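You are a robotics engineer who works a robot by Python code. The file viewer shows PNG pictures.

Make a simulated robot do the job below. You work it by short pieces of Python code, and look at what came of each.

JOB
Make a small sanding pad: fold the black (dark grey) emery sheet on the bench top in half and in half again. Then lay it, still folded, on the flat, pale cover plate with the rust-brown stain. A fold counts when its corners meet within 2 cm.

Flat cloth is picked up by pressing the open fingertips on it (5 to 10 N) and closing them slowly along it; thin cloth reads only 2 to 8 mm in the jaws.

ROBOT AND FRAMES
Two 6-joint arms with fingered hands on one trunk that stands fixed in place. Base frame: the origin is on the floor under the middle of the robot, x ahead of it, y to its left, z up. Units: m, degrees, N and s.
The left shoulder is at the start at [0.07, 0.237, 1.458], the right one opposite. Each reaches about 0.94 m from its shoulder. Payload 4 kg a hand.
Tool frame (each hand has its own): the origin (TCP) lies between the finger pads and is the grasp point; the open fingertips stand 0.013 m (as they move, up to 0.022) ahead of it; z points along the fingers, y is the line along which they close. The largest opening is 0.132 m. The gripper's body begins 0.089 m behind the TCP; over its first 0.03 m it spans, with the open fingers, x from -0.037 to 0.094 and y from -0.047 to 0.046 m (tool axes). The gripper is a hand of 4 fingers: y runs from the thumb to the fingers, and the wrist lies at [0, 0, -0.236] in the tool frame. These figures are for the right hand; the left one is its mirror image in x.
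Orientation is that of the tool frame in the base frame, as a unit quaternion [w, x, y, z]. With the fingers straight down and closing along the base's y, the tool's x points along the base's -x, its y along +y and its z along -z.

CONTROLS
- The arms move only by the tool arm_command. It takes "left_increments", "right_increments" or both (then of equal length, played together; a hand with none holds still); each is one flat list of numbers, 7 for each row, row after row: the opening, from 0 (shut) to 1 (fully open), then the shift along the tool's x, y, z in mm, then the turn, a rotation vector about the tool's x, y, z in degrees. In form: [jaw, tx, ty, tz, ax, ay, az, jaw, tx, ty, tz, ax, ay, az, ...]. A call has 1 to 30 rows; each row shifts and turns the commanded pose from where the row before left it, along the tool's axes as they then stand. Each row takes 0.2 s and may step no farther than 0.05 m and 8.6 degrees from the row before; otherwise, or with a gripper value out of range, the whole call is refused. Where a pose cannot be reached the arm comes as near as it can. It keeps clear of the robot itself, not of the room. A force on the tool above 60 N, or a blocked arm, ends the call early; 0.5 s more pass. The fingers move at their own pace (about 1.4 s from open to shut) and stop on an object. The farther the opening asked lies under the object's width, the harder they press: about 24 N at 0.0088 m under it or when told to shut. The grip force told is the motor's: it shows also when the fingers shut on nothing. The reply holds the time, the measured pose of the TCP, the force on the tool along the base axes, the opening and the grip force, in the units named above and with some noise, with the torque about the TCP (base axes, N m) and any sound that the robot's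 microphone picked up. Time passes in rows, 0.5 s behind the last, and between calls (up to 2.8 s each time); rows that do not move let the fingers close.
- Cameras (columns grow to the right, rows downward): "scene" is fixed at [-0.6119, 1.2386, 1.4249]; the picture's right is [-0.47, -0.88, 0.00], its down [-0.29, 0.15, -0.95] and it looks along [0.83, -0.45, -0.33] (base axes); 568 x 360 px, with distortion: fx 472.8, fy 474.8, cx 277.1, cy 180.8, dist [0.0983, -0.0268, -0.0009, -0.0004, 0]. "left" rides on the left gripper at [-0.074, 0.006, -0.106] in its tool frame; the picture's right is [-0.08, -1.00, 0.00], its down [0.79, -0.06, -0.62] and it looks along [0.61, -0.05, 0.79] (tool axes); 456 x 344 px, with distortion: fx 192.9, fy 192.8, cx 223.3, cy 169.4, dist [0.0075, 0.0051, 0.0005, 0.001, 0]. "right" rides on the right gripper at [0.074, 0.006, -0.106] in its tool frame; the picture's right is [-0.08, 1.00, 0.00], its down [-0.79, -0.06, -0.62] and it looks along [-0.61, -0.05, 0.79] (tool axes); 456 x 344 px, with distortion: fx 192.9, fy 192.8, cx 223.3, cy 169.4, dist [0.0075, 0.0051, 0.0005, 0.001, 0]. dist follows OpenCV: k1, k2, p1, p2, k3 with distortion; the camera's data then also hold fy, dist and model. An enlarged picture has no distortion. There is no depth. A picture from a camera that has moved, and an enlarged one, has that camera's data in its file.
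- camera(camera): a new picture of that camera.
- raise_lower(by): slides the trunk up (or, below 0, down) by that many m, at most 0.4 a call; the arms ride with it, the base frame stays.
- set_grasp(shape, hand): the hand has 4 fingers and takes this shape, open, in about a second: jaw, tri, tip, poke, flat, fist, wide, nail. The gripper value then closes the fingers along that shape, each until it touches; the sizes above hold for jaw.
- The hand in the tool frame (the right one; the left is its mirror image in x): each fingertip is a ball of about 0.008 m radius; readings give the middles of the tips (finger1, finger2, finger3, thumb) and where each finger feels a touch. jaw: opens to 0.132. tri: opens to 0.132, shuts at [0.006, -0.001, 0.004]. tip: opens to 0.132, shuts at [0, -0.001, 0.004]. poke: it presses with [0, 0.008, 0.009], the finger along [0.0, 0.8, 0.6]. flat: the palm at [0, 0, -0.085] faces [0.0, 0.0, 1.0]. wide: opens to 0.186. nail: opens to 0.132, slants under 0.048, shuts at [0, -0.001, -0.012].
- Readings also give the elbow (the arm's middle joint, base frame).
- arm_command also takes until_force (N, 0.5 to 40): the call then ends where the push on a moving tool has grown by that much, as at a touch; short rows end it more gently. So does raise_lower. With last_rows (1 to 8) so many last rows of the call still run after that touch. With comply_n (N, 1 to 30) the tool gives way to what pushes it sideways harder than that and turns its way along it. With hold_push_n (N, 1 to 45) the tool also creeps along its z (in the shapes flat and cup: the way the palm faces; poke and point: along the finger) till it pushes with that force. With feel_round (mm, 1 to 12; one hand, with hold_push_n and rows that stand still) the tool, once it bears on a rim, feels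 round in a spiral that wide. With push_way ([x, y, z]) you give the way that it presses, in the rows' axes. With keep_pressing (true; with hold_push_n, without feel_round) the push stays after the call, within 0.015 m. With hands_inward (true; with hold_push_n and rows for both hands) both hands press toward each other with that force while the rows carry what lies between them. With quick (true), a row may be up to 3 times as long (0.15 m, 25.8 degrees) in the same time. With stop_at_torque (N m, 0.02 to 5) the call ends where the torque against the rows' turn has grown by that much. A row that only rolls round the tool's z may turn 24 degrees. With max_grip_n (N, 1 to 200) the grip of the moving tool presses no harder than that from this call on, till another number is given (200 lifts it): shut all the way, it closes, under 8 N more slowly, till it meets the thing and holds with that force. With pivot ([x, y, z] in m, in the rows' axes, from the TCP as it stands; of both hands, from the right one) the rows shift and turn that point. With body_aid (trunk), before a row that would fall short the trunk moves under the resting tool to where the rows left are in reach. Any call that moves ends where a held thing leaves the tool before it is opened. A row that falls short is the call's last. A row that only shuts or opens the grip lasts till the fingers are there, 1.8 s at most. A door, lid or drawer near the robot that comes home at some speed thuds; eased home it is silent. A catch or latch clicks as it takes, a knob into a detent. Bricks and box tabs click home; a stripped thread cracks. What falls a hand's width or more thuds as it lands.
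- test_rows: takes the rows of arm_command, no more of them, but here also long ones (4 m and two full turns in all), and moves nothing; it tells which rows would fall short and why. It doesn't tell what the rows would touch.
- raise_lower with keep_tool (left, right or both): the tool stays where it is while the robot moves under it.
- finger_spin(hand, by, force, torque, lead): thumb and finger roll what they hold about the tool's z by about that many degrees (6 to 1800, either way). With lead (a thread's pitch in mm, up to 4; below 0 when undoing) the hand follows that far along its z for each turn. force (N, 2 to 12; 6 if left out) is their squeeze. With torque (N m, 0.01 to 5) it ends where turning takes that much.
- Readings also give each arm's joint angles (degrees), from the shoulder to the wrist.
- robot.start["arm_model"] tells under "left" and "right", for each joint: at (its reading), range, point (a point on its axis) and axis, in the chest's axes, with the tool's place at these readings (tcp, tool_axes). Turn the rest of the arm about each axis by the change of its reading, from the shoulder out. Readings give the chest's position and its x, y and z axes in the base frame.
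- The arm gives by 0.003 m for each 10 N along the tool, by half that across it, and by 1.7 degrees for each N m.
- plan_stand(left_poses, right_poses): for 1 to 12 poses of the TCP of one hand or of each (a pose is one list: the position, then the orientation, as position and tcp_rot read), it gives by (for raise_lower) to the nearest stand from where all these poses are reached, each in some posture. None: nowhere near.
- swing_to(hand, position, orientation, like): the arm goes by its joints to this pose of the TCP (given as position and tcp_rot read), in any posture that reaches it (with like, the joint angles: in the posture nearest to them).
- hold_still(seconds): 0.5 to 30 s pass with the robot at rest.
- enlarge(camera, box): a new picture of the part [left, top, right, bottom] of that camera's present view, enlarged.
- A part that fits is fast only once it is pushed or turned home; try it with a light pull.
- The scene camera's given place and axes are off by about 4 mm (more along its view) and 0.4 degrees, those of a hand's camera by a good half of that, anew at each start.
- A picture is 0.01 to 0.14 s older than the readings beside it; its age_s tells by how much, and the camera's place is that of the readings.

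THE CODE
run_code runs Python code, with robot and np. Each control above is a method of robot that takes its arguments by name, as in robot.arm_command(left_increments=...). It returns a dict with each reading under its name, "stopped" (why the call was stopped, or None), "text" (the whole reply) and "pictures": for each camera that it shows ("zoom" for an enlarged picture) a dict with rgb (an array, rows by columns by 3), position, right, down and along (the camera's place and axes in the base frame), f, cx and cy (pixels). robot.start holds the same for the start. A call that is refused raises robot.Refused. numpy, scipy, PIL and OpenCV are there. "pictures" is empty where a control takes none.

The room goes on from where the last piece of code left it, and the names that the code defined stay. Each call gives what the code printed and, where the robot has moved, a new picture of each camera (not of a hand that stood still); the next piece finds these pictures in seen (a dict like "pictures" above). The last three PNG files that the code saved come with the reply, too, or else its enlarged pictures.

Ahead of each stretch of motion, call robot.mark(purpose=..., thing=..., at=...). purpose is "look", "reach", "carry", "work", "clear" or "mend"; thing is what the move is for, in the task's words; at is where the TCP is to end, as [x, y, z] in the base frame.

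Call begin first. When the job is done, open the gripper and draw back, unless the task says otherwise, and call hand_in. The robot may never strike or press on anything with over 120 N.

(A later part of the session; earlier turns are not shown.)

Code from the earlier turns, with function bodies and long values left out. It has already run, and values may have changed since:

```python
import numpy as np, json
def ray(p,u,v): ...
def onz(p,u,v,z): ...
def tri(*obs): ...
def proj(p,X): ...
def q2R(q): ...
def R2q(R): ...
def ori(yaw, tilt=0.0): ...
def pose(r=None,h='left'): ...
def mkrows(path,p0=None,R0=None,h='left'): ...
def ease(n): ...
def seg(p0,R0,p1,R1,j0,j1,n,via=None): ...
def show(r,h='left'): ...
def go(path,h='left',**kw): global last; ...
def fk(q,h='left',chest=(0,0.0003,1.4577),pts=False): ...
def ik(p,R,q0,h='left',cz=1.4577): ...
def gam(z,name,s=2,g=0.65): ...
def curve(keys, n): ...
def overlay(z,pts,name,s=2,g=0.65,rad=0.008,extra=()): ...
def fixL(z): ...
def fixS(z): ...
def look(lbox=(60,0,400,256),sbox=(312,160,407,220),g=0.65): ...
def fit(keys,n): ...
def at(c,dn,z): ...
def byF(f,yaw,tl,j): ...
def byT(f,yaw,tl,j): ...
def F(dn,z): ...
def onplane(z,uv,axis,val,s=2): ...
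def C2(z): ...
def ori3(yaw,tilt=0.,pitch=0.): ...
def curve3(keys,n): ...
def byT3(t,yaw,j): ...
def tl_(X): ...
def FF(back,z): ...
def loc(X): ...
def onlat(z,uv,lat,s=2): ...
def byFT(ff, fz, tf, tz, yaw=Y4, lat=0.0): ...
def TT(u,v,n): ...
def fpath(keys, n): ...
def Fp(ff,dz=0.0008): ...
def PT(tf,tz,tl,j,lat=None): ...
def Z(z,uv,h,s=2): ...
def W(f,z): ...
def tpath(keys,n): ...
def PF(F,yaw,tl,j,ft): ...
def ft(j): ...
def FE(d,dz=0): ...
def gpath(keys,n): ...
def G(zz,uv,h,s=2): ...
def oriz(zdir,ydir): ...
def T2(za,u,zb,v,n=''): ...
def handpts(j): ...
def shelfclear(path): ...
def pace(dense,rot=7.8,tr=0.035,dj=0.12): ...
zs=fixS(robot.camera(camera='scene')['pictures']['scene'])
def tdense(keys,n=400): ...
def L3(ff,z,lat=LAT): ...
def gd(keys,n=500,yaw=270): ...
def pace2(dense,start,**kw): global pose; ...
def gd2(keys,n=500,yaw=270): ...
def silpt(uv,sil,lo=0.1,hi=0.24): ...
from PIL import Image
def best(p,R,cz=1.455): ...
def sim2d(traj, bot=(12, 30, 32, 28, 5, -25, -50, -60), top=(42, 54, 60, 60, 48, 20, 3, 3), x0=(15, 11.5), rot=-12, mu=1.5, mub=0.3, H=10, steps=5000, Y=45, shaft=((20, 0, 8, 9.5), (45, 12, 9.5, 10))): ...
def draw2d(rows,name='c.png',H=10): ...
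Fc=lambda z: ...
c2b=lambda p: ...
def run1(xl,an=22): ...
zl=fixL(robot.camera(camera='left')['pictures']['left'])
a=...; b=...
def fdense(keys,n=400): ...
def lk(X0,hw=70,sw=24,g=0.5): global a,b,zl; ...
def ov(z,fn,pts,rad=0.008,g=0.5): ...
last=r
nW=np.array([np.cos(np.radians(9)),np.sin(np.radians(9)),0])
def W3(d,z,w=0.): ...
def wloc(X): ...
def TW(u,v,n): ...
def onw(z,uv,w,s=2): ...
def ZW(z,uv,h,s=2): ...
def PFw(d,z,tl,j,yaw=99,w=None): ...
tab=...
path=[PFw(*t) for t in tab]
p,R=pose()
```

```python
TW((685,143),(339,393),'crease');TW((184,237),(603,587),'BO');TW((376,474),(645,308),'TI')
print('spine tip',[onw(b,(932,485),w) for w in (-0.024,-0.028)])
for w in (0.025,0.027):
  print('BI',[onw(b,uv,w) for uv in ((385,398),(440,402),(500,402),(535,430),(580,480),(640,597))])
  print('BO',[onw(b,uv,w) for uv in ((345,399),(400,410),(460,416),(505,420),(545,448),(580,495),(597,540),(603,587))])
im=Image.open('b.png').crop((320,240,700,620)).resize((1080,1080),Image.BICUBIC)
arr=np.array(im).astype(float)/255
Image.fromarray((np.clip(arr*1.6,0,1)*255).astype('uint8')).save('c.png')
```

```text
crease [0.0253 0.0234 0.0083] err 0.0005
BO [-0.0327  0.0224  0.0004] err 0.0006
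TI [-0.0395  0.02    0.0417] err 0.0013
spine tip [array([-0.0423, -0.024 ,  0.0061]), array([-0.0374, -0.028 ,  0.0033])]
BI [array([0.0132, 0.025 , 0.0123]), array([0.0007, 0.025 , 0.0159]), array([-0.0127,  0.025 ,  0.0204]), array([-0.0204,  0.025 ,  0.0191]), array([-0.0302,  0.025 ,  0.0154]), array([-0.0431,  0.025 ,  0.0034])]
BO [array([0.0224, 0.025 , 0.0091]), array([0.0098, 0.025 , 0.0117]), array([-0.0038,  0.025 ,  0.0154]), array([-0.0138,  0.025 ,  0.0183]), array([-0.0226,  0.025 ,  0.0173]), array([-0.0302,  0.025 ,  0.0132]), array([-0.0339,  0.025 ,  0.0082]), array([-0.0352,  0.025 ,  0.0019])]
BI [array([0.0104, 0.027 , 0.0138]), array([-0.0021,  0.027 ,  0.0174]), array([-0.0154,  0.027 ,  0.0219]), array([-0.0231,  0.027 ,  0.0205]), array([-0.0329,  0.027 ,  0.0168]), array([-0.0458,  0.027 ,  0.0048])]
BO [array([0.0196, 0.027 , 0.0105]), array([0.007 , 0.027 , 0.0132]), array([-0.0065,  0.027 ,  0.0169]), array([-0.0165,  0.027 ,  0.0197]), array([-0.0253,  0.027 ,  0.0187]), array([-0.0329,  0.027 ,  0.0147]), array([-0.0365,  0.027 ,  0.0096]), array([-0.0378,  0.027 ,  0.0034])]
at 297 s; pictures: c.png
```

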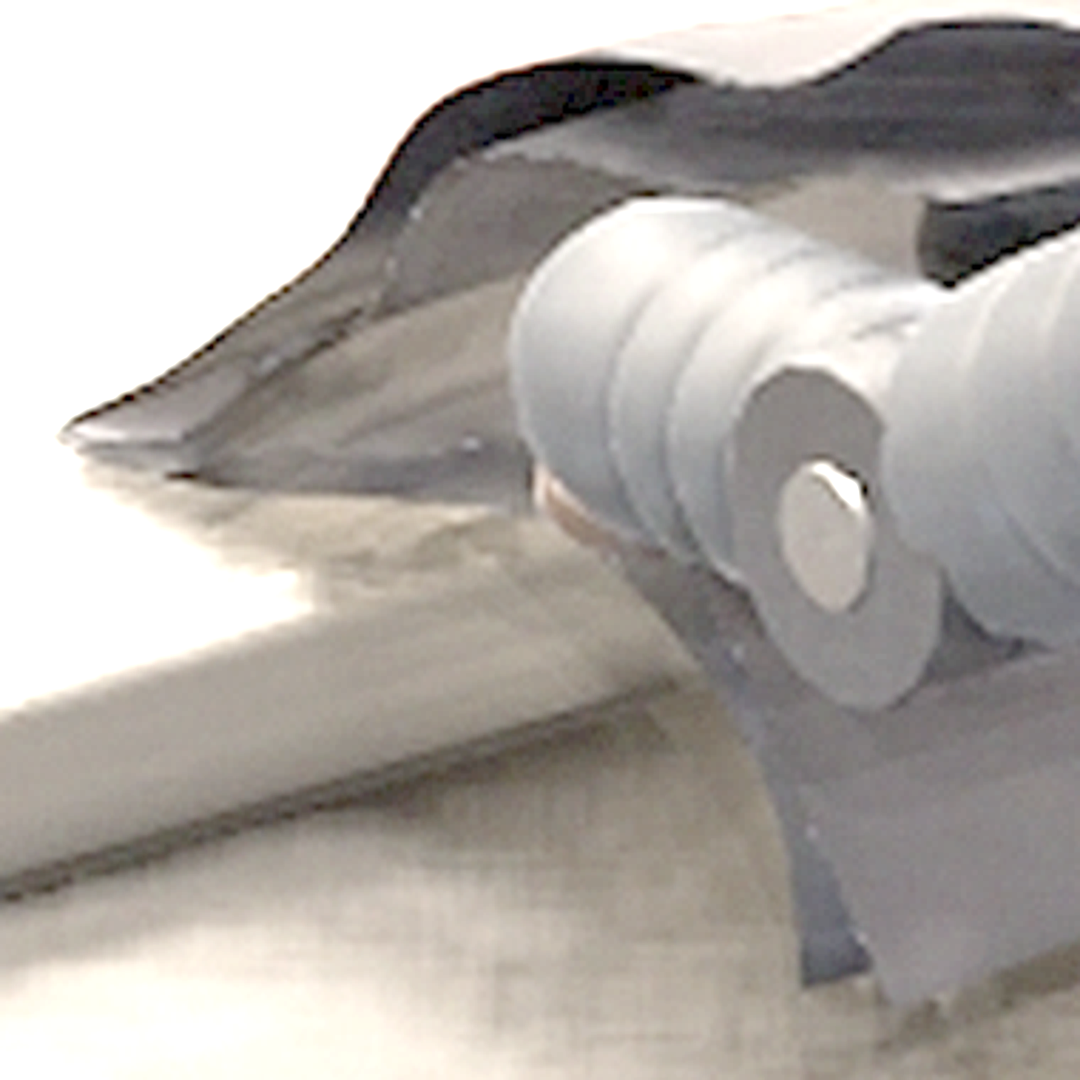

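```python
tab=[(-0.029,0.030,44,0.3),(-0.0262,0.027,43,0.3),(-0.0237,0.0235,42,0.3),(-0.0215,0.020,41,0.3),(-0.0198,0.017,40,0.3),(-0.0187,0.0148,40,0.3),(-0.018,0.013,40,0.3)]
path=[PFw(*t) for t in tab]
robot.mark(purpose='mend',thing='emery sheet (bend the kink out against the plate edge)',at=[float(x) for x in PFw(-0.010,0.011,40,0.3)[0]])
r=go(path)
p,R=pose();lk(W3(-0.006,0.016,0.012),hw=62,sw=26)
print([wloc(t) for t in p+R.apply(last['left_fingertips'])])
```

```text
t 298.3 stopped None pos [0.5164 0.6429 0.9141] F [-0.3, 0.2, 0.8] T [-0.02, 0.01, 0.01] open 0.0392 grip 0.1
 z axis [ 0.6336  0.1013 -0.767 ] y axis [-0.7579 -0.1178 -0.6416] joints [-8.6, 51.0, 0.0, 72.1, -118.4, 31.0, -10.4]
 tips tool [[-0.0222, 0.0276, 0.0048], [-0.0001, 0.0285, 0.0045], [0.0223, 0.0264, 0.0054], [-0.0002, -0.0288, 0.0043]]
 tips base [[0.4951, 0.6621, 0.8928], [0.4976, 0.6401, 0.8924], [0.5033, 0.6183, 0.893], [0.5409, 0.6469, 0.9293]]
[array([-0.0181,  0.0225,  0.0148]), array([-0.019 ,  0.0004,  0.0144]), array([-0.0168, -0.022 ,  0.015 ]), array([0.0248, 0.0003, 0.0513])]
at 298 s; pictures: scene, left, a.png, b.png
```

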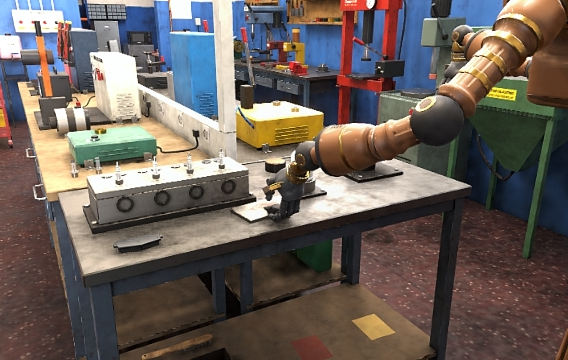

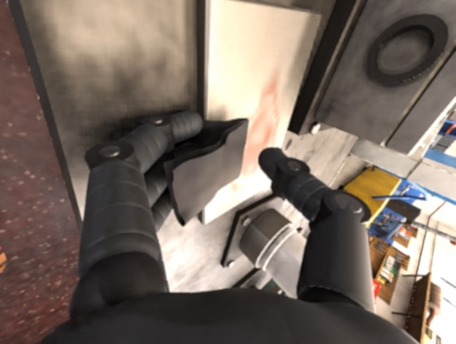

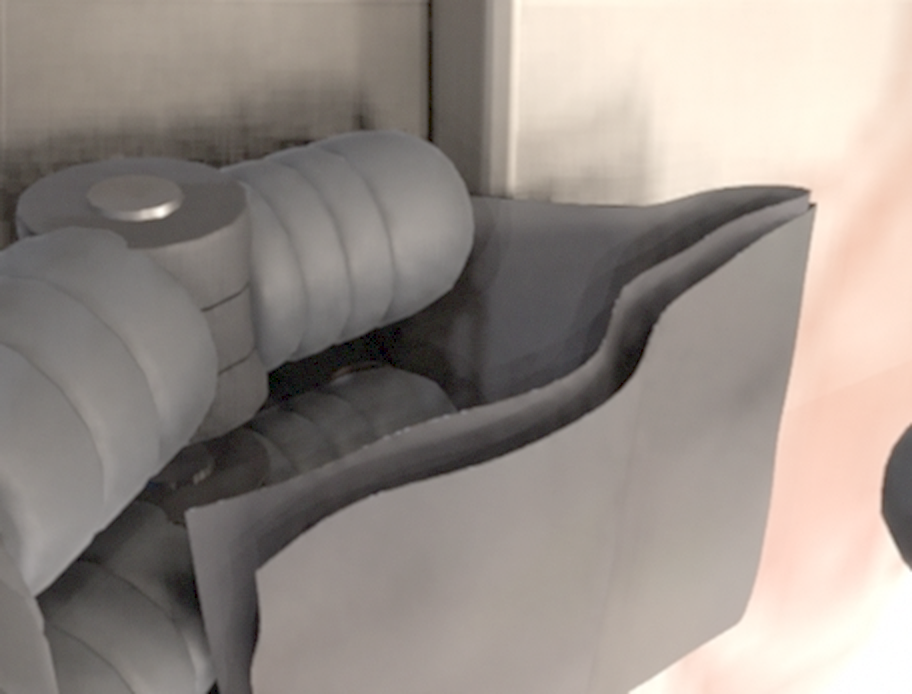

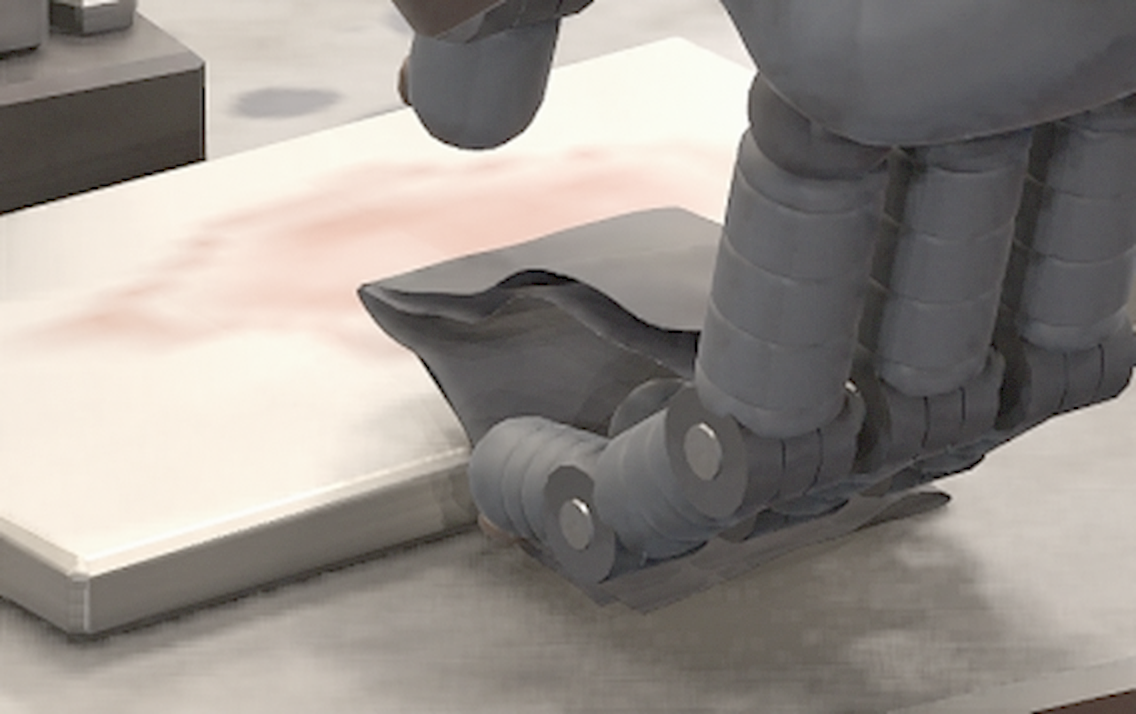

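```python
print('tips',ZW(b,(642,612),0.002),ZW(b,(600,605),0.001),ZW(b,(950,497),0.002))
TW((815,205),(358,291),'crease')
p,R=pose()
def step(dd,dz,j=0.3):
    v=R.inv().apply(nW*dd+np.array([0,0,dz]))*1000;return [j,float(v[0]),float(v[1]),float(v[2]),0,0,0]
r=robot.arm_command(left_increments=step(0.0005,-0.0013)+step(0.001,-0.0012)+step(0.0015,-0.0007)+step(0.0015,-0.0003)+step(0,0)+step(0,0));last=r;show(r)
p,R=pose();lk(W3(-0.006,0.016,0.012),hw=62,sw=26)
print([wloc(t) for t in p+R.apply(last['left_fingertips'])])
```

```text
tips [-0.0403  0.0262  0.002 ] [-0.0334  0.0278  0.001 ] [-0.035  -0.0293  0.002 ]
crease [0.0328 0.0195 0.0217] err 0.0003
t 299.9 stopped None pos [0.52   0.6433 0.9099] F [-1.6, -1.0, 2.5] T [-0.03, 0.09, 0.04] open 0.0392 grip 0.1
 z axis [ 0.6311  0.1015 -0.769 ] y axis [-0.7597 -0.1192 -0.6392] joints [-7.1, 50.0, 0.0, 70.8, -118.7, 31.5, -11.7]
 tips tool [[-0.0227, 0.0276, 0.0054], [-0.0001, 0.0285, 0.0045], [0.0227, 0.0281, 0.0053], [-0.0002, -0.0288, 0.0043]]
 tips base [[0.4989, 0.663, 0.8881], [0.5012, 0.6405, 0.8882], [0.5056, 0.6181, 0.8878], [0.5446, 0.6474, 0.925]]
  left_mean force [-1.7, -0.26, 1.61]
  right_mean force [0.09, 0.13, -0.09]
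[array([-0.0142,  0.0228,  0.0101]), array([-0.0154,  0.0002,  0.0102]), array([-0.0146, -0.0226,  0.0098]), array([0.0285, 0.0002, 0.047 ])]
at 300 s; pictures: scene, left, a.png, b.png
```

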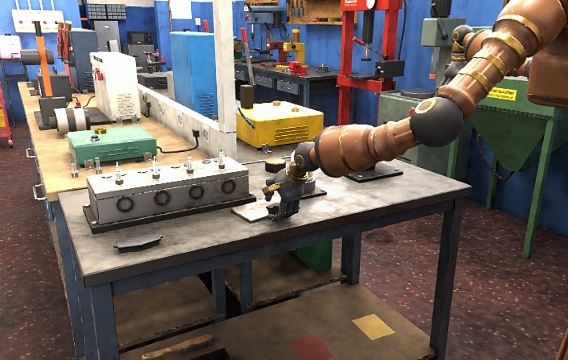

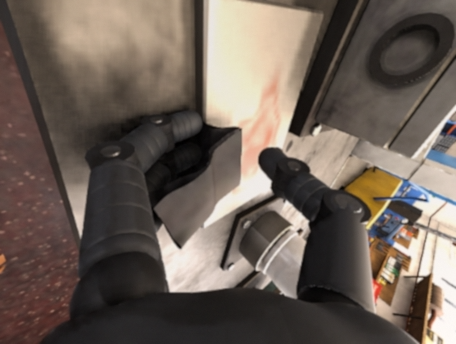

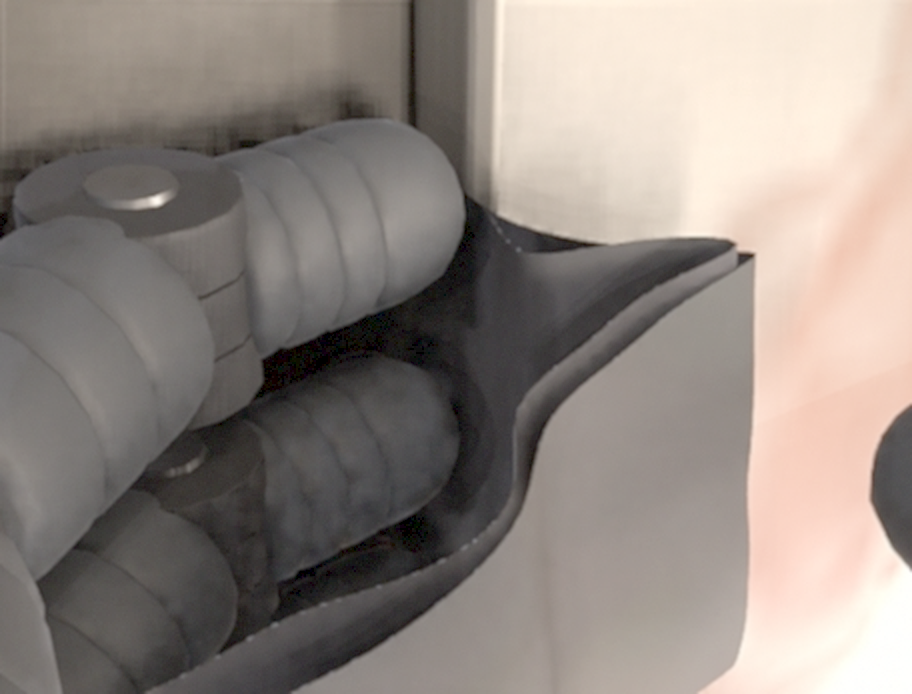

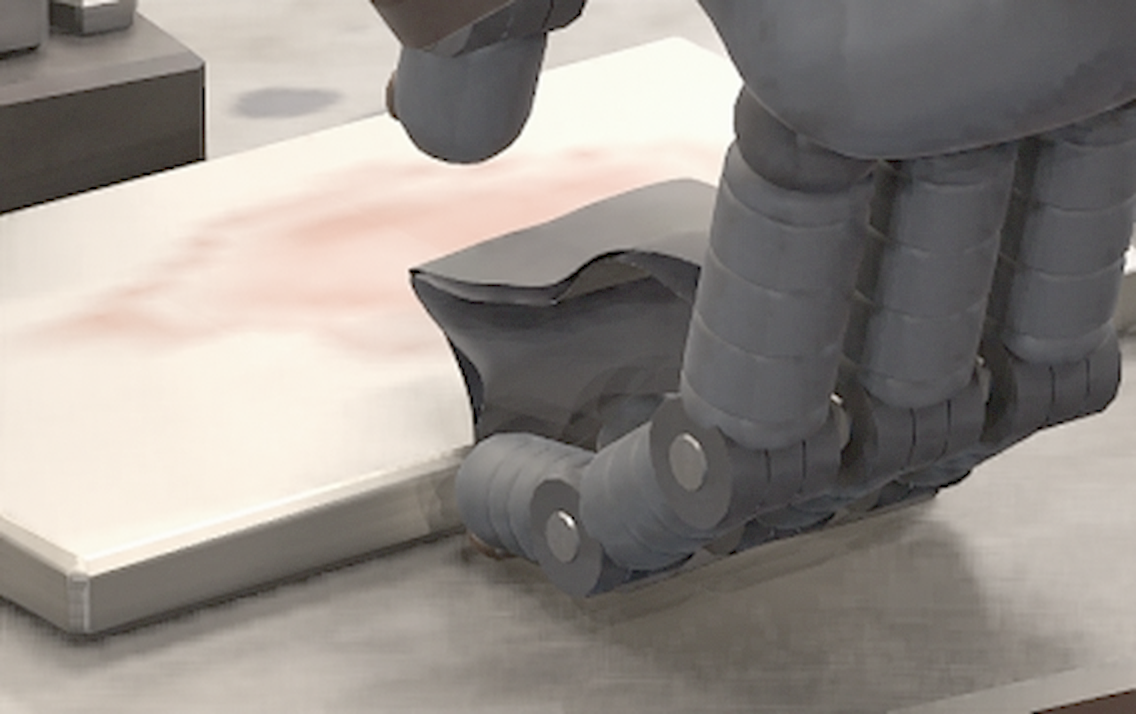

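```python
r=robot.arm_command(left_increments=step(0.0012,-0.0004)+step(0.0012,-0.0003)+step(0.001,-0.0002)+step(0.0008,0)+step(0,0)+step(0,0)+step(0,0));last=r;show(r)
p,R=pose();lk(W3(-0.006,0.020,0.012),hw=70,sw=26)
print([wloc(t) for t in p+R.apply(last['left_fingertips'])])
print('wall',ZW(b,(85,634),0))
```

```text
t 301.7 stopped None pos [0.5246 0.6454 0.9103] F [-2.2, 0.1, 2.8] T [0.02, 0.16, -0.01] open 0.0398 grip 0.0
 z axis [ 0.6313  0.1006 -0.769 ] y axis [-0.7601 -0.1166 -0.6392] joints [-5.8, 49.4, 0.0, 69.6, -118.5, 32.0, -13.0]
 tips tool [[-0.0227, 0.0276, 0.0054], [-0.0001, 0.0285, 0.0045], [0.0227, 0.0281, 0.0053], [-0.0002, -0.0288, 0.0043]]
 tips base [[0.5035, 0.6652, 0.8886], [0.5058, 0.6426, 0.8886], [0.5101, 0.6202, 0.8882], [0.5492, 0.6494, 0.9254]]
  left_mean force [-2.2, -0.35, 3.04]
  right_mean force [0.19, 0.09, 0.05]
[array([-0.0092,  0.0242,  0.0106]), array([-0.0106,  0.0016,  0.0106]), array([-0.0098, -0.0212,  0.0102]), array([0.0334, 0.0015, 0.0474])]
wall [0.0068 0.0817 0.    ]
at 302 s; pictures: scene, left, a.png, b.png
```

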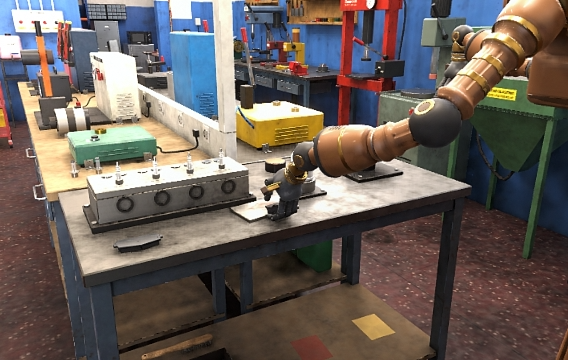

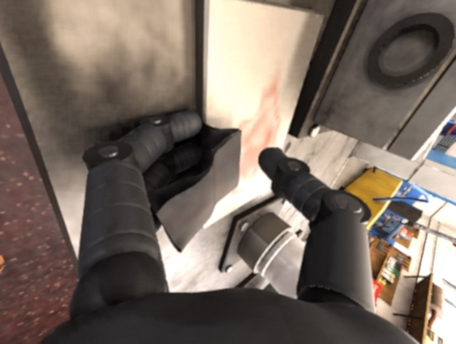

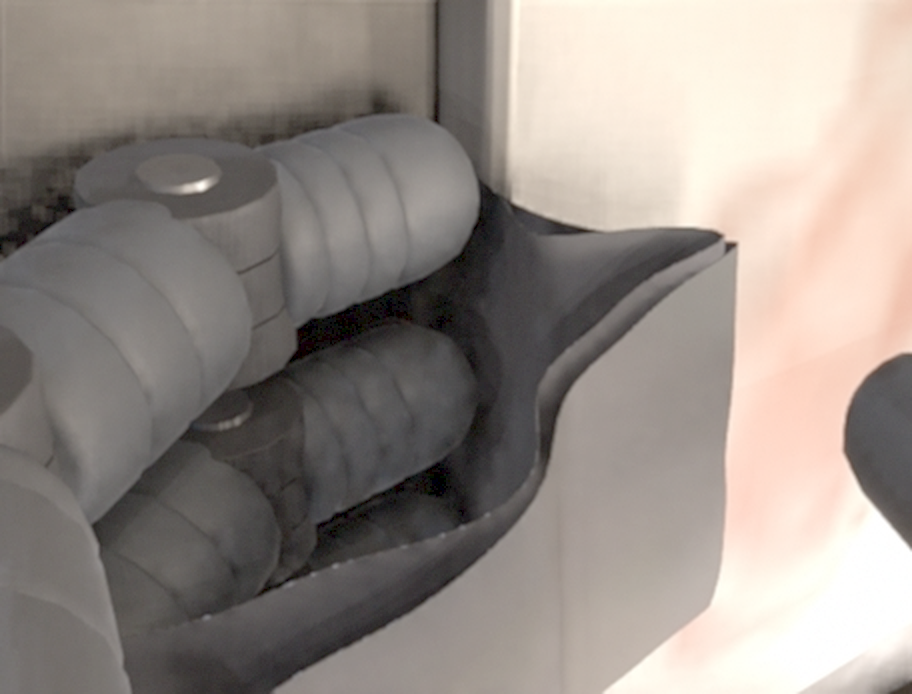

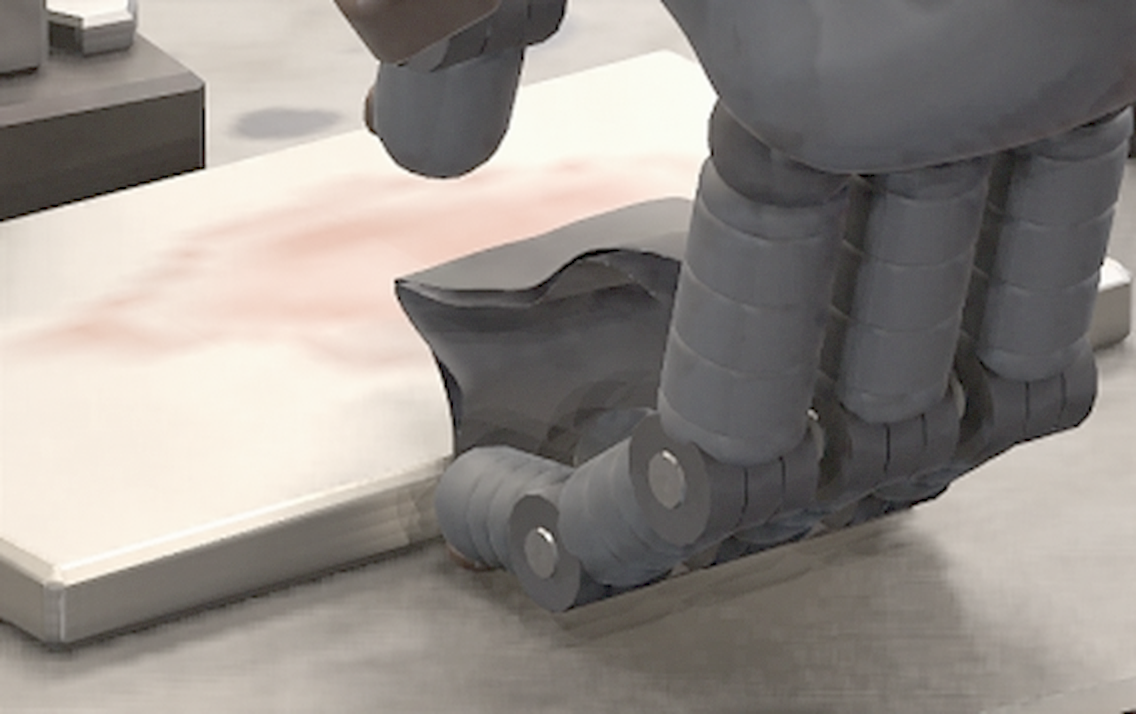

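```python
print('wall now',ZW(b,(62,644),0),ZW(b,(430,543),0),ZW(b,(1128,340),0),ZW(a,(437,20),0),ZW(a,(439,110),0))
print('bottom leg',[onw(b,uv,0.022) for uv in ((455,455),(455,410),(440,365),(420,330),(395,282))])
TW((736,243),(395,282),'crease')
p,R=pose();F0=wloc(p+R.apply([0,0.3*0.066+0.0082,0.005]));print(F0)
WL=0.0015
tab=[(-0.0125,0.0108,40,0.3),(-0.016,0.0125,41,0.3),(-0.019,0.0150,43,0.26),(-0.021,0.0170,45,0.22),(-0.022,0.018,45,0.19),(-0.022,0.018,45,0.19)]
path=[PFw(*t) for t in tab]
r=go(path)
p,R=pose();lk(W3(-0.004,0.018,0.012),hw=70,sw=26)
print([wloc(t) for t in p+R.apply(last['left_fingertips'])])
```

```text
wall now [0.006  0.0859 0.    ] [0.0038 0.0283 0.    ] [ 0.0024 -0.0911  0.    ] [0.005  0.0362 0.    ] [0.005 0.027 0.   ]
bottom leg [array([0.0067, 0.022 , 0.0101]), array([0.0066, 0.022 , 0.0166]), array([0.01 , 0.022, 0.022]), array([0.0145, 0.022 , 0.0255]), array([0.0201, 0.022 , 0.0306])]
crease [0.0203 0.0213 0.0303] err 0.0005
[-0.0099  0.0015  0.0106]
t 303.4 stopped None pos [0.5069 0.6418 0.913 ] F [0.2, -0.1, 0.2] T [0.0, -0.01, 0.0] open 0.0279 grip 2.4
 z axis [ 0.7     0.1096 -0.7057] y axis [-0.6966 -0.1132 -0.7085] joints [-13.4, 51.6, 0.0, 73.7, -114.7, 22.2, -11.9]
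 tips tool [[-0.0232, 0.0225, 0.0053], [0.0002, 0.022, 0.0041], [0.0233, 0.0224, 0.0055], [-0.0007, -0.0218, 0.003]]
 tips base [[0.4913, 0.6627, 0.8933], [0.4945, 0.6396, 0.8945], [0.4988, 0.6169, 0.8933], [0.5241, 0.6453, 0.9263]]
[array([-0.0217,  0.0237,  0.0153]), array([-0.0222,  0.0003,  0.0165]), array([-0.0215, -0.0228,  0.0153]), array([0.0079, 0.0014, 0.0483])]
at 303 s; pictures: scene, left, a.png, b.png
```

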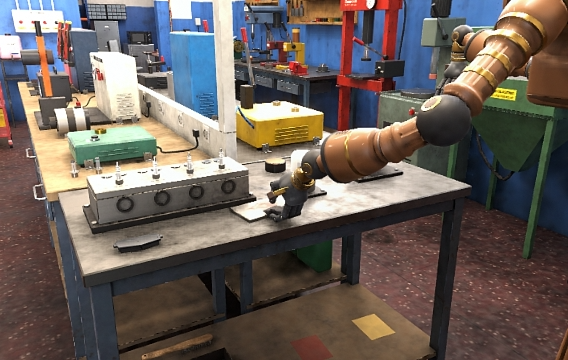

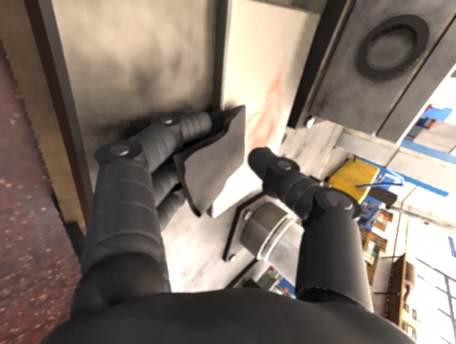

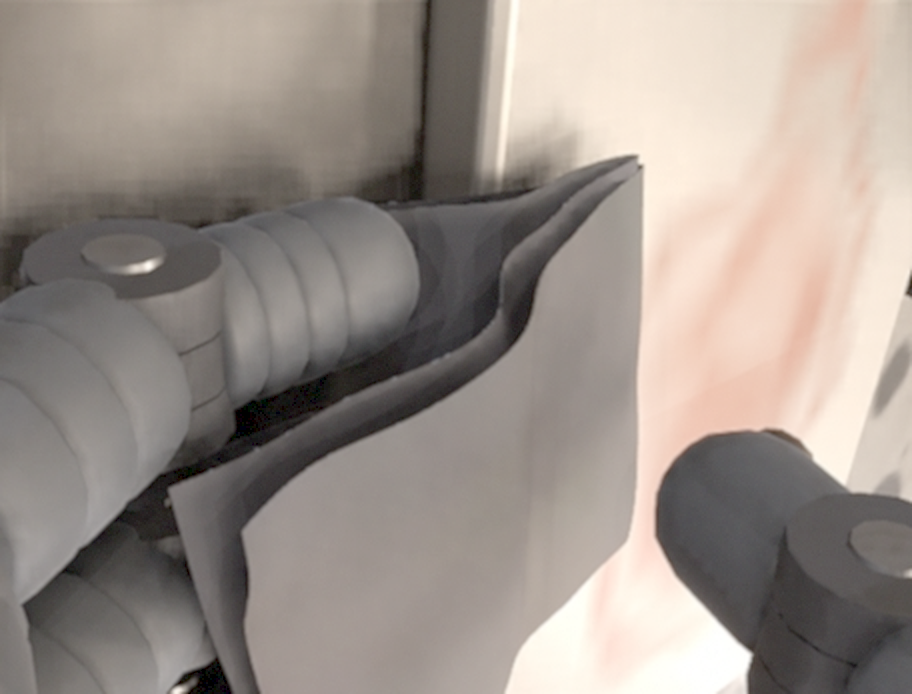

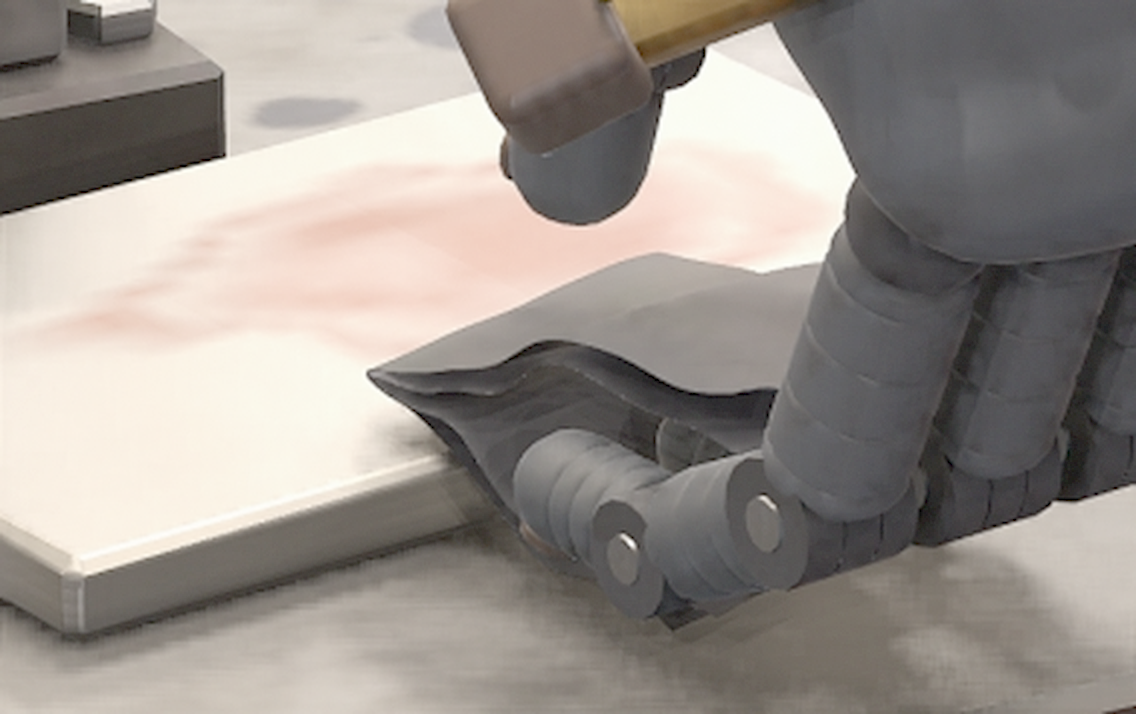

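```python
TW((641,167),(367,373),'crease')
s=proj(zs,W3(-0.012,0.010,0.024))
b=fixS(robot.enlarge(camera='scene',box=[int(s[0]-13),int(s[1]-8),int(s[0]+13),int(s[1]+8)])['pictures']['zoom']);gam(b,'b.png',g=0.38)
c=proj(zl,W3(-0.02,0.004,0.024))
a=fixL(robot.enlarge(camera='left',box=[int(c[0]-55),int(c[1]-35),int(c[0]+55),int(c[1]+35)])['pictures']['zoom']);gam(a,'a.png',g=0.35)
```

```text
crease [0.0287 0.024  0.0136] err 0.0
at 303 s; pictures: b.png, a.png
```

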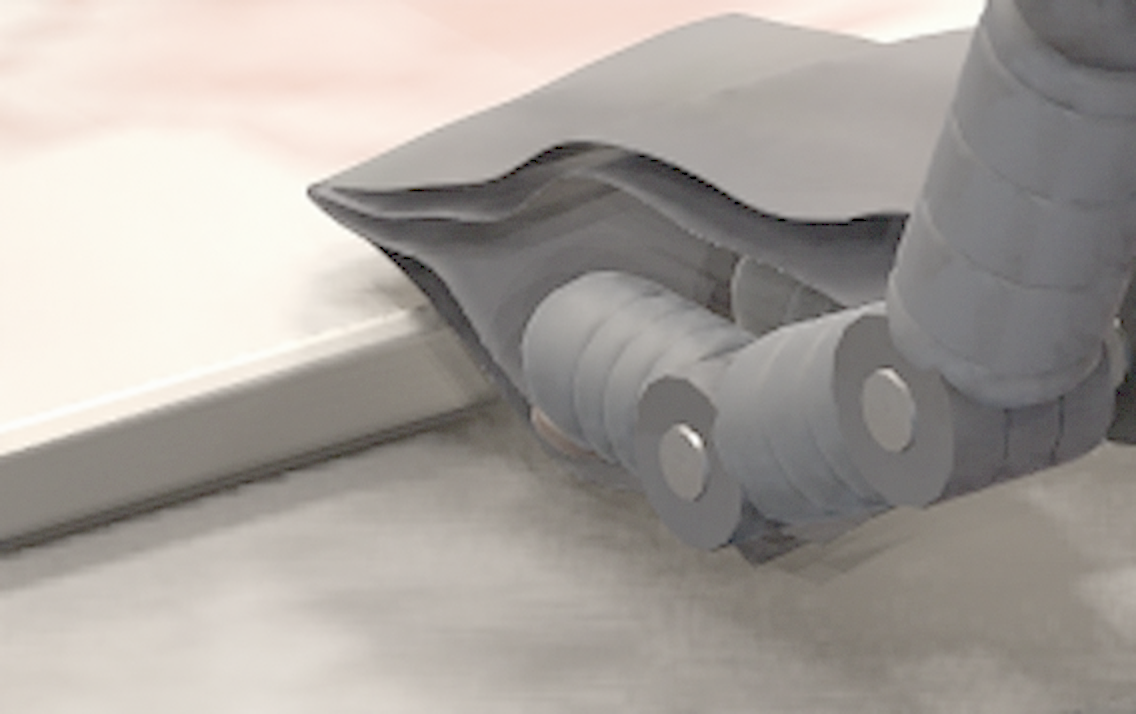

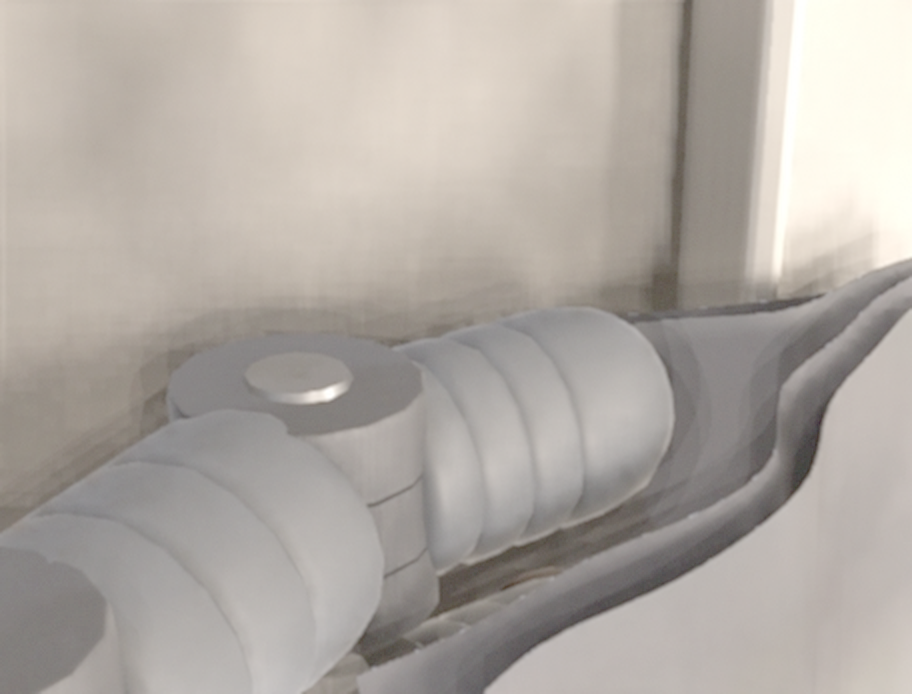

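```python
def prof(z,pts,w,n=''):
    P=np.array([onw(z,uv,w) for uv in pts])[:,[0,2]]*1000;d=np.diff(P,axis=0)
    print(n,P.round(0).tolist(),'len',np.cumsum(np.linalg.norm(d,axis=1)).round(0),'ang',np.degrees(np.arctan2(d[:,1],-d[:,0])).round(0));return P
for w in (0.024,0.026):
    prof(b,[(307,190),(380,248),(430,298),(480,368),(530,425),(560,460),(620,485),(700,520),(752,566)],w,'BO')
    prof(b,[(307,190),(400,192),(490,182),(570,143),(630,150),(700,180),(780,218),(850,220)],w,'TO')
print(ZW(b,(752,566),0.001),ZW(b,(820,578),0.001))
print([(k,last[k]) for k in last if 'touch' in k], last['text'][-900:])
```

```text
BO [[29.0, 14.0], [17.0, 12.0], [10.0, 9.0], [2.0, 5.0], [-6.0, 2.0], [-10.0, 0.0], [-20.0, 1.0], [-32.0, 2.0], [-39.0, -0.0]] len [12. 20. 28. 37. 42. 51. 63. 71.] ang [ -9. -17. -29. -22. -22.   5.   4. -13.]
TO [[29.0, 14.0], [14.0, 18.0], [0.0, 24.0], [-12.0, 32.0], [-21.0, 34.0], [-32.0, 34.0], [-43.0, 35.0], [-53.0, 38.0]] len [15. 30. 45. 54. 65. 76. 87.] ang [18. 22. 33. 14.  3.  1. 18.]
BO [[26.0, 15.0], [14.0, 13.0], [7.0, 11.0], [-1.0, 6.0], [-9.0, 4.0], [-13.0, 2.0], [-22.0, 2.0], [-34.0, 3.0], [-42.0, 1.0]] len [12. 20. 29. 37. 42. 51. 63. 70.] ang [ -9. -16. -29. -21. -23.   5.   4. -13.]
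TO [[26.0, 15.0], [11.0, 20.0], [-3.0, 25.0], [-15.0, 33.0], [-24.0, 35.0], [-34.0, 36.0], [-46.0, 36.0], [-56.0, 39.0]] len [15. 30. 45. 54. 65. 76. 87.] ang [18. 22. 33. 14.  3.  1. 18.]
[-0.041   0.0254  0.001 ] [-0.0467  0.0222  0.001 ]
[] fingertips: [[-0.0232, 0.0225, 0.0053], [0.0002, 0.022, 0.0041], [0.0233, 0.0224, 0.0055], [-0.0007, -0.0218, 0.003]]
left_joint angles: [-13.4, 51.6, 0.0, 73.7, -114.7, 22.2, -11.9]
left_elbow: [0.0484, 0.517, 1.2316]
right_position: [0.6988, -0.2372, 1.1113]
right_tcp_rot: [0.001, -0.001, 1.0, 0.0]
right_contact_force: [0.6, 0.2, -0.1]
right_ft_torque: [-0.01, 0.0, 0.0]
right_opening: 0.1321
right_gripper_force: 0.2
right_shape: jaw
right_fingertips: [[0.023, 0.0738, 0.0048], [0.0005, 0.0735, 0.0053], [-0.0229, 0.0744, 0.0051], [-0.0003, -0.075, 0.0041]]
right_joint angles: [51.1, 0.0, 0.0, 60.1, 0.0, -111.2, -90.0]
right_elbow: [0.3688, -0.2348, 1.2548]
left joints allow a turn about the tool's z of: [160.0, -180.0]
trunk travel left (down, up): [-0.937, 0.003]
chest position: [0.0015, 0.0002, 1.4547]
chest axes: [[1.0, -0.0001, -0.0003], [0.0001, 1.0, -0.0001], [0.0003, 0.0001, 1.0]]
at 303 s; pictures: none, as the robot has not moved
```

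```python
print('crease spine end',onw(b,(730,15),-0.028),'mid',onw(b,(530,95),0.0))
tab=[(-0.0235,0.019,45,0.19),(-0.026,0.023,46,0.19),(-0.028,0.0265,47,0.19),(-0.029,0.028,47,0.19)]
path=[PFw(*t) for t in tab]
r=go(path)
p,R=pose();lk(W3(-0.010,0.016,0.012),hw=70,sw=20,g=0.42)
print([wloc(t) for t in p+R.apply(last['left_fingertips'])])
```

```text
crease spine end [ 0.0332 -0.028   0.0167] mid [0.0268 0.     0.0176]
t 304.6 stopped None pos [0.4979 0.6402 0.9234] F [0.0, -0.9, -0.2] T [0.01, -0.03, -0.01] open 0.0269 grip 0.1
 z axis [ 0.7215  0.1167 -0.6825] y axis [-0.6742 -0.106  -0.7309] joints [-17.8, 54.2, 0.0, 77.1, -115.9, 18.2, -7.1]
 tips tool [[-0.0226, 0.0216, 0.0049], [-0.0002, 0.0208, 0.0046], [0.0228, 0.0215, 0.0048], [-0.0007, -0.0218, 0.003]]
 tips base [[0.4833, 0.6608, 0.9043], [0.4872, 0.6387, 0.9051], [0.4905, 0.616, 0.9044], [0.5147, 0.6436, 0.9373]]
[array([-0.0299,  0.0231,  0.0263]), array([-0.0295,  0.0007,  0.0271]), array([-0.0298, -0.0223,  0.0264]), array([-0.0016,  0.0011,  0.0593])]
at 305 s; pictures: scene, left, a.png, b.png
```

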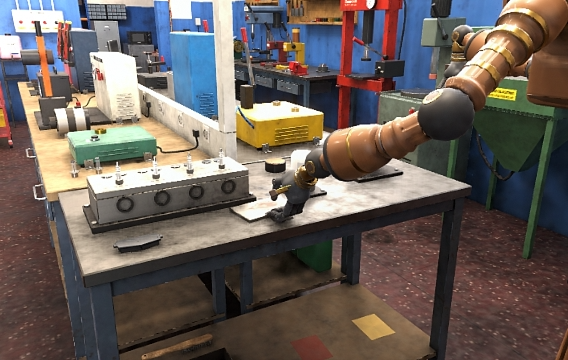

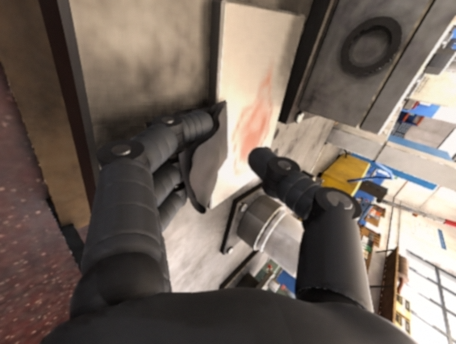

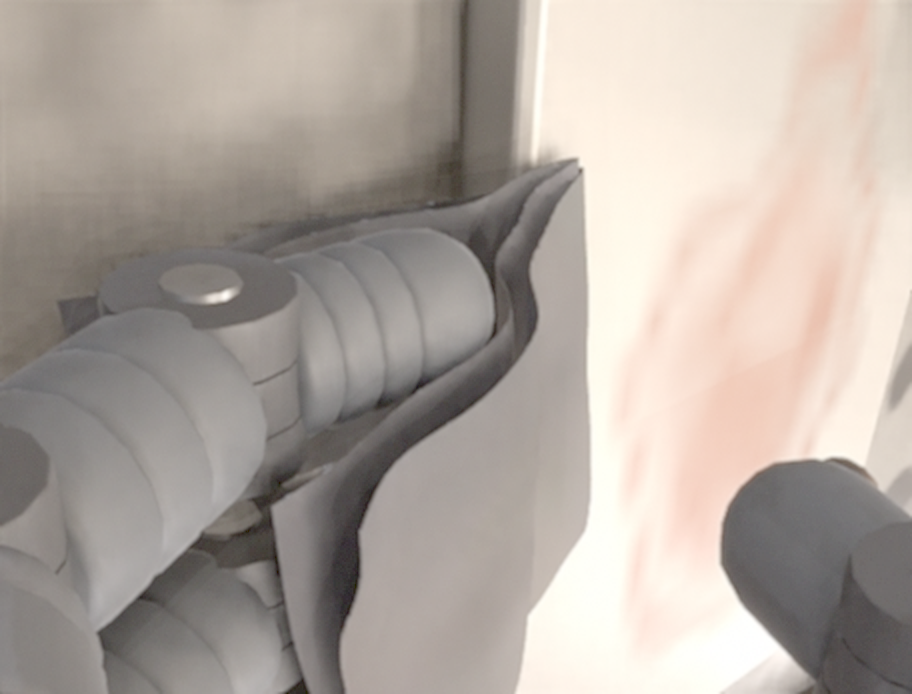

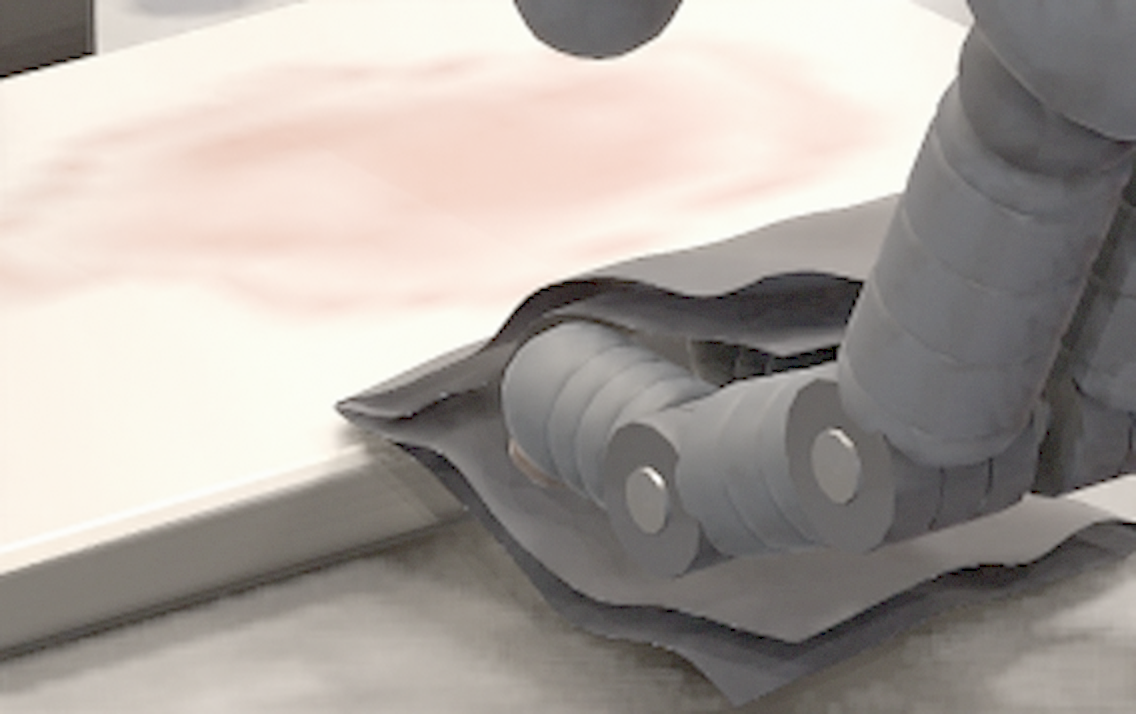

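```python
TW((582,168),(335,405),'crease');TW((58,301),(797,642),'BI');TW((271,508),(785,356),'TI');TW((358,532),(740,292),'TO')
for w in (0.023,0.025):
    PB=prof(b,[(335,405),(385,442),(440,478),(480,520),(520,568),(555,608),(600,636),(670,650),(738,706)],w,'BO')
    PI=prof(b,[(360,425),(430,447),(465,475),(500,525),(545,567),(595,600),(660,606),(720,625),(797,642)],w,'BI')
    PT=prof(b,[(335,405),(400,413),(470,372),(500,330),(540,290),(590,278),(650,287),(700,297),(740,292)],w,'TO')
print('wall',ZW(b,(5,660),0),ZW(b,(460,520),0),ZW(a,(467,20),0),ZW(a,(462,180),0))
```

```text
crease [0.0142 0.027  0.0112] err 0.0004
BI [-0.0542  0.024   0.0078] err 0.0031
TI [-0.0518  0.0195  0.0371] err 0.0004
TO [-0.0478  0.0205  0.0435] err 0.0018
BO [[20.0, 8.0], [12.0, 7.0], [2.0, 6.0], [-5.0, 4.0], [-12.0, 1.0], [-18.0, -1.0], [-25.0, -2.0], [-37.0, 1.0], [-48.0, -1.0]] len [ 9. 19. 26. 33. 40. 47. 59. 71.] ang [ -8.  -4. -18. -23. -22.  -3.  13. -11.]
BI [[16.0, 8.0], [4.0, 9.0], [-2.0, 8.0], [-8.0, 5.0], [-16.0, 3.0], [-24.0, 2.0], [-35.0, 5.0], [-45.0, 7.0], [-58.0, 9.0]] len [12. 18. 25. 33. 42. 53. 63. 76.] ang [  8.  -9. -30. -14.  -5.  16.   8.  12.]
TO [[20.0, 8.0], [9.0, 11.0], [-3.0, 20.0], [-8.0, 26.0], [-15.0, 33.0], [-24.0, 37.0], [-34.0, 39.0], [-42.0, 41.0], [-48.0, 44.0]] len [12. 27. 35. 44. 54. 64. 73. 80.] ang [14. 35. 50. 44. 26. 13. 12. 22.]
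BO [[18.0, 10.0], [9.0, 9.0], [-1.0, 8.0], [-8.0, 6.0], [-14.0, 3.0], [-20.0, 0.0], [-28.0, -0.0], [-40.0, 2.0], [-51.0, 0.0]] len [ 9. 19. 26. 33. 40. 47. 59. 70.] ang [ -7.  -5. -18. -24. -21.  -3.  13. -11.]
BI [[13.0, 9.0], [1.0, 11.0], [-5.0, 10.0], [-11.0, 6.0], [-19.0, 4.0], [-27.0, 4.0], [-38.0, 7.0], [-48.0, 8.0], [-60.0, 11.0]] len [12. 18. 25. 33. 42. 53. 63. 76.] ang [  8.  -9. -30. -15.  -4.  16.   9.  11.]
TO [[18.0, 10.0], [6.0, 13.0], [-6.0, 21.0], [-11.0, 28.0], [-18.0, 34.0], [-26.0, 38.0], [-36.0, 41.0], [-45.0, 42.0], [-51.0, 45.0]] len [12. 27. 35. 44. 54. 64. 72. 79.] ang [15. 35. 50. 44. 26. 13. 11. 23.]
wall [0.0031 0.0762 0.    ] [0.004 0.019 0.   ] [0.0046 0.0422 0.    ] [0.0045 0.0239 0.    ]
at 305 s; pictures: none, as the robot has not moved
```

```python
JS=0.19
tab=[(-0.028,0.0265,44,JS),(-0.0255,0.024,39,JS),(-0.0235,0.0215,33,JS),(-0.022,0.0195,27.5,JS),(-0.0212,0.018,23.5,JS),(-0.021,0.0175,22,JS)]
path=[PFw(*t) for t in tab]
robot.mark(purpose='reach',thing='emery sheet (thumb onto its crease end)',at=[float(x) for x in PFw(-0.021,0.016,9,JS)[0]])
r=go(path)
p,R=pose();lk(W3(0.0,0.016,0.012),hw=76,sw=22,g=0.45)
print([wloc(t) for t in p+R.apply(last['left_fingertips'])])
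```

```text
t 306.1 stopped None pos [0.5116 0.6431 0.9085] F [-0.1, -0.4, 0.9] T [0.0, 0.03, -0.02] open 0.0269 grip 0.0
 z axis [ 0.3679  0.0524 -0.9284] y axis [-0.917  -0.145  -0.3716] joints [4.1, 48.4, 0.0, 65.7, -125.9, 56.4, -11.2]
 tips tool [[-0.0226, 0.0216, 0.0049], [-0.0002, 0.0208, 0.0046], [0.0228, 0.0215, 0.0048], [-0.0007, -0.0218, 0.003]]
 tips base [[0.4901, 0.6626, 0.8958], [0.4942, 0.6405, 0.8965], [0.4972, 0.6177, 0.8962], [0.5326, 0.6471, 0.9138]]
[array([-0.0229,  0.0237,  0.0178]), array([-0.0223,  0.0013,  0.0185]), array([-0.023 , -0.0217,  0.0182]), array([0.0166, 0.0018, 0.0358])]
at 306 s; pictures: scene, left, a.png, b.png
```

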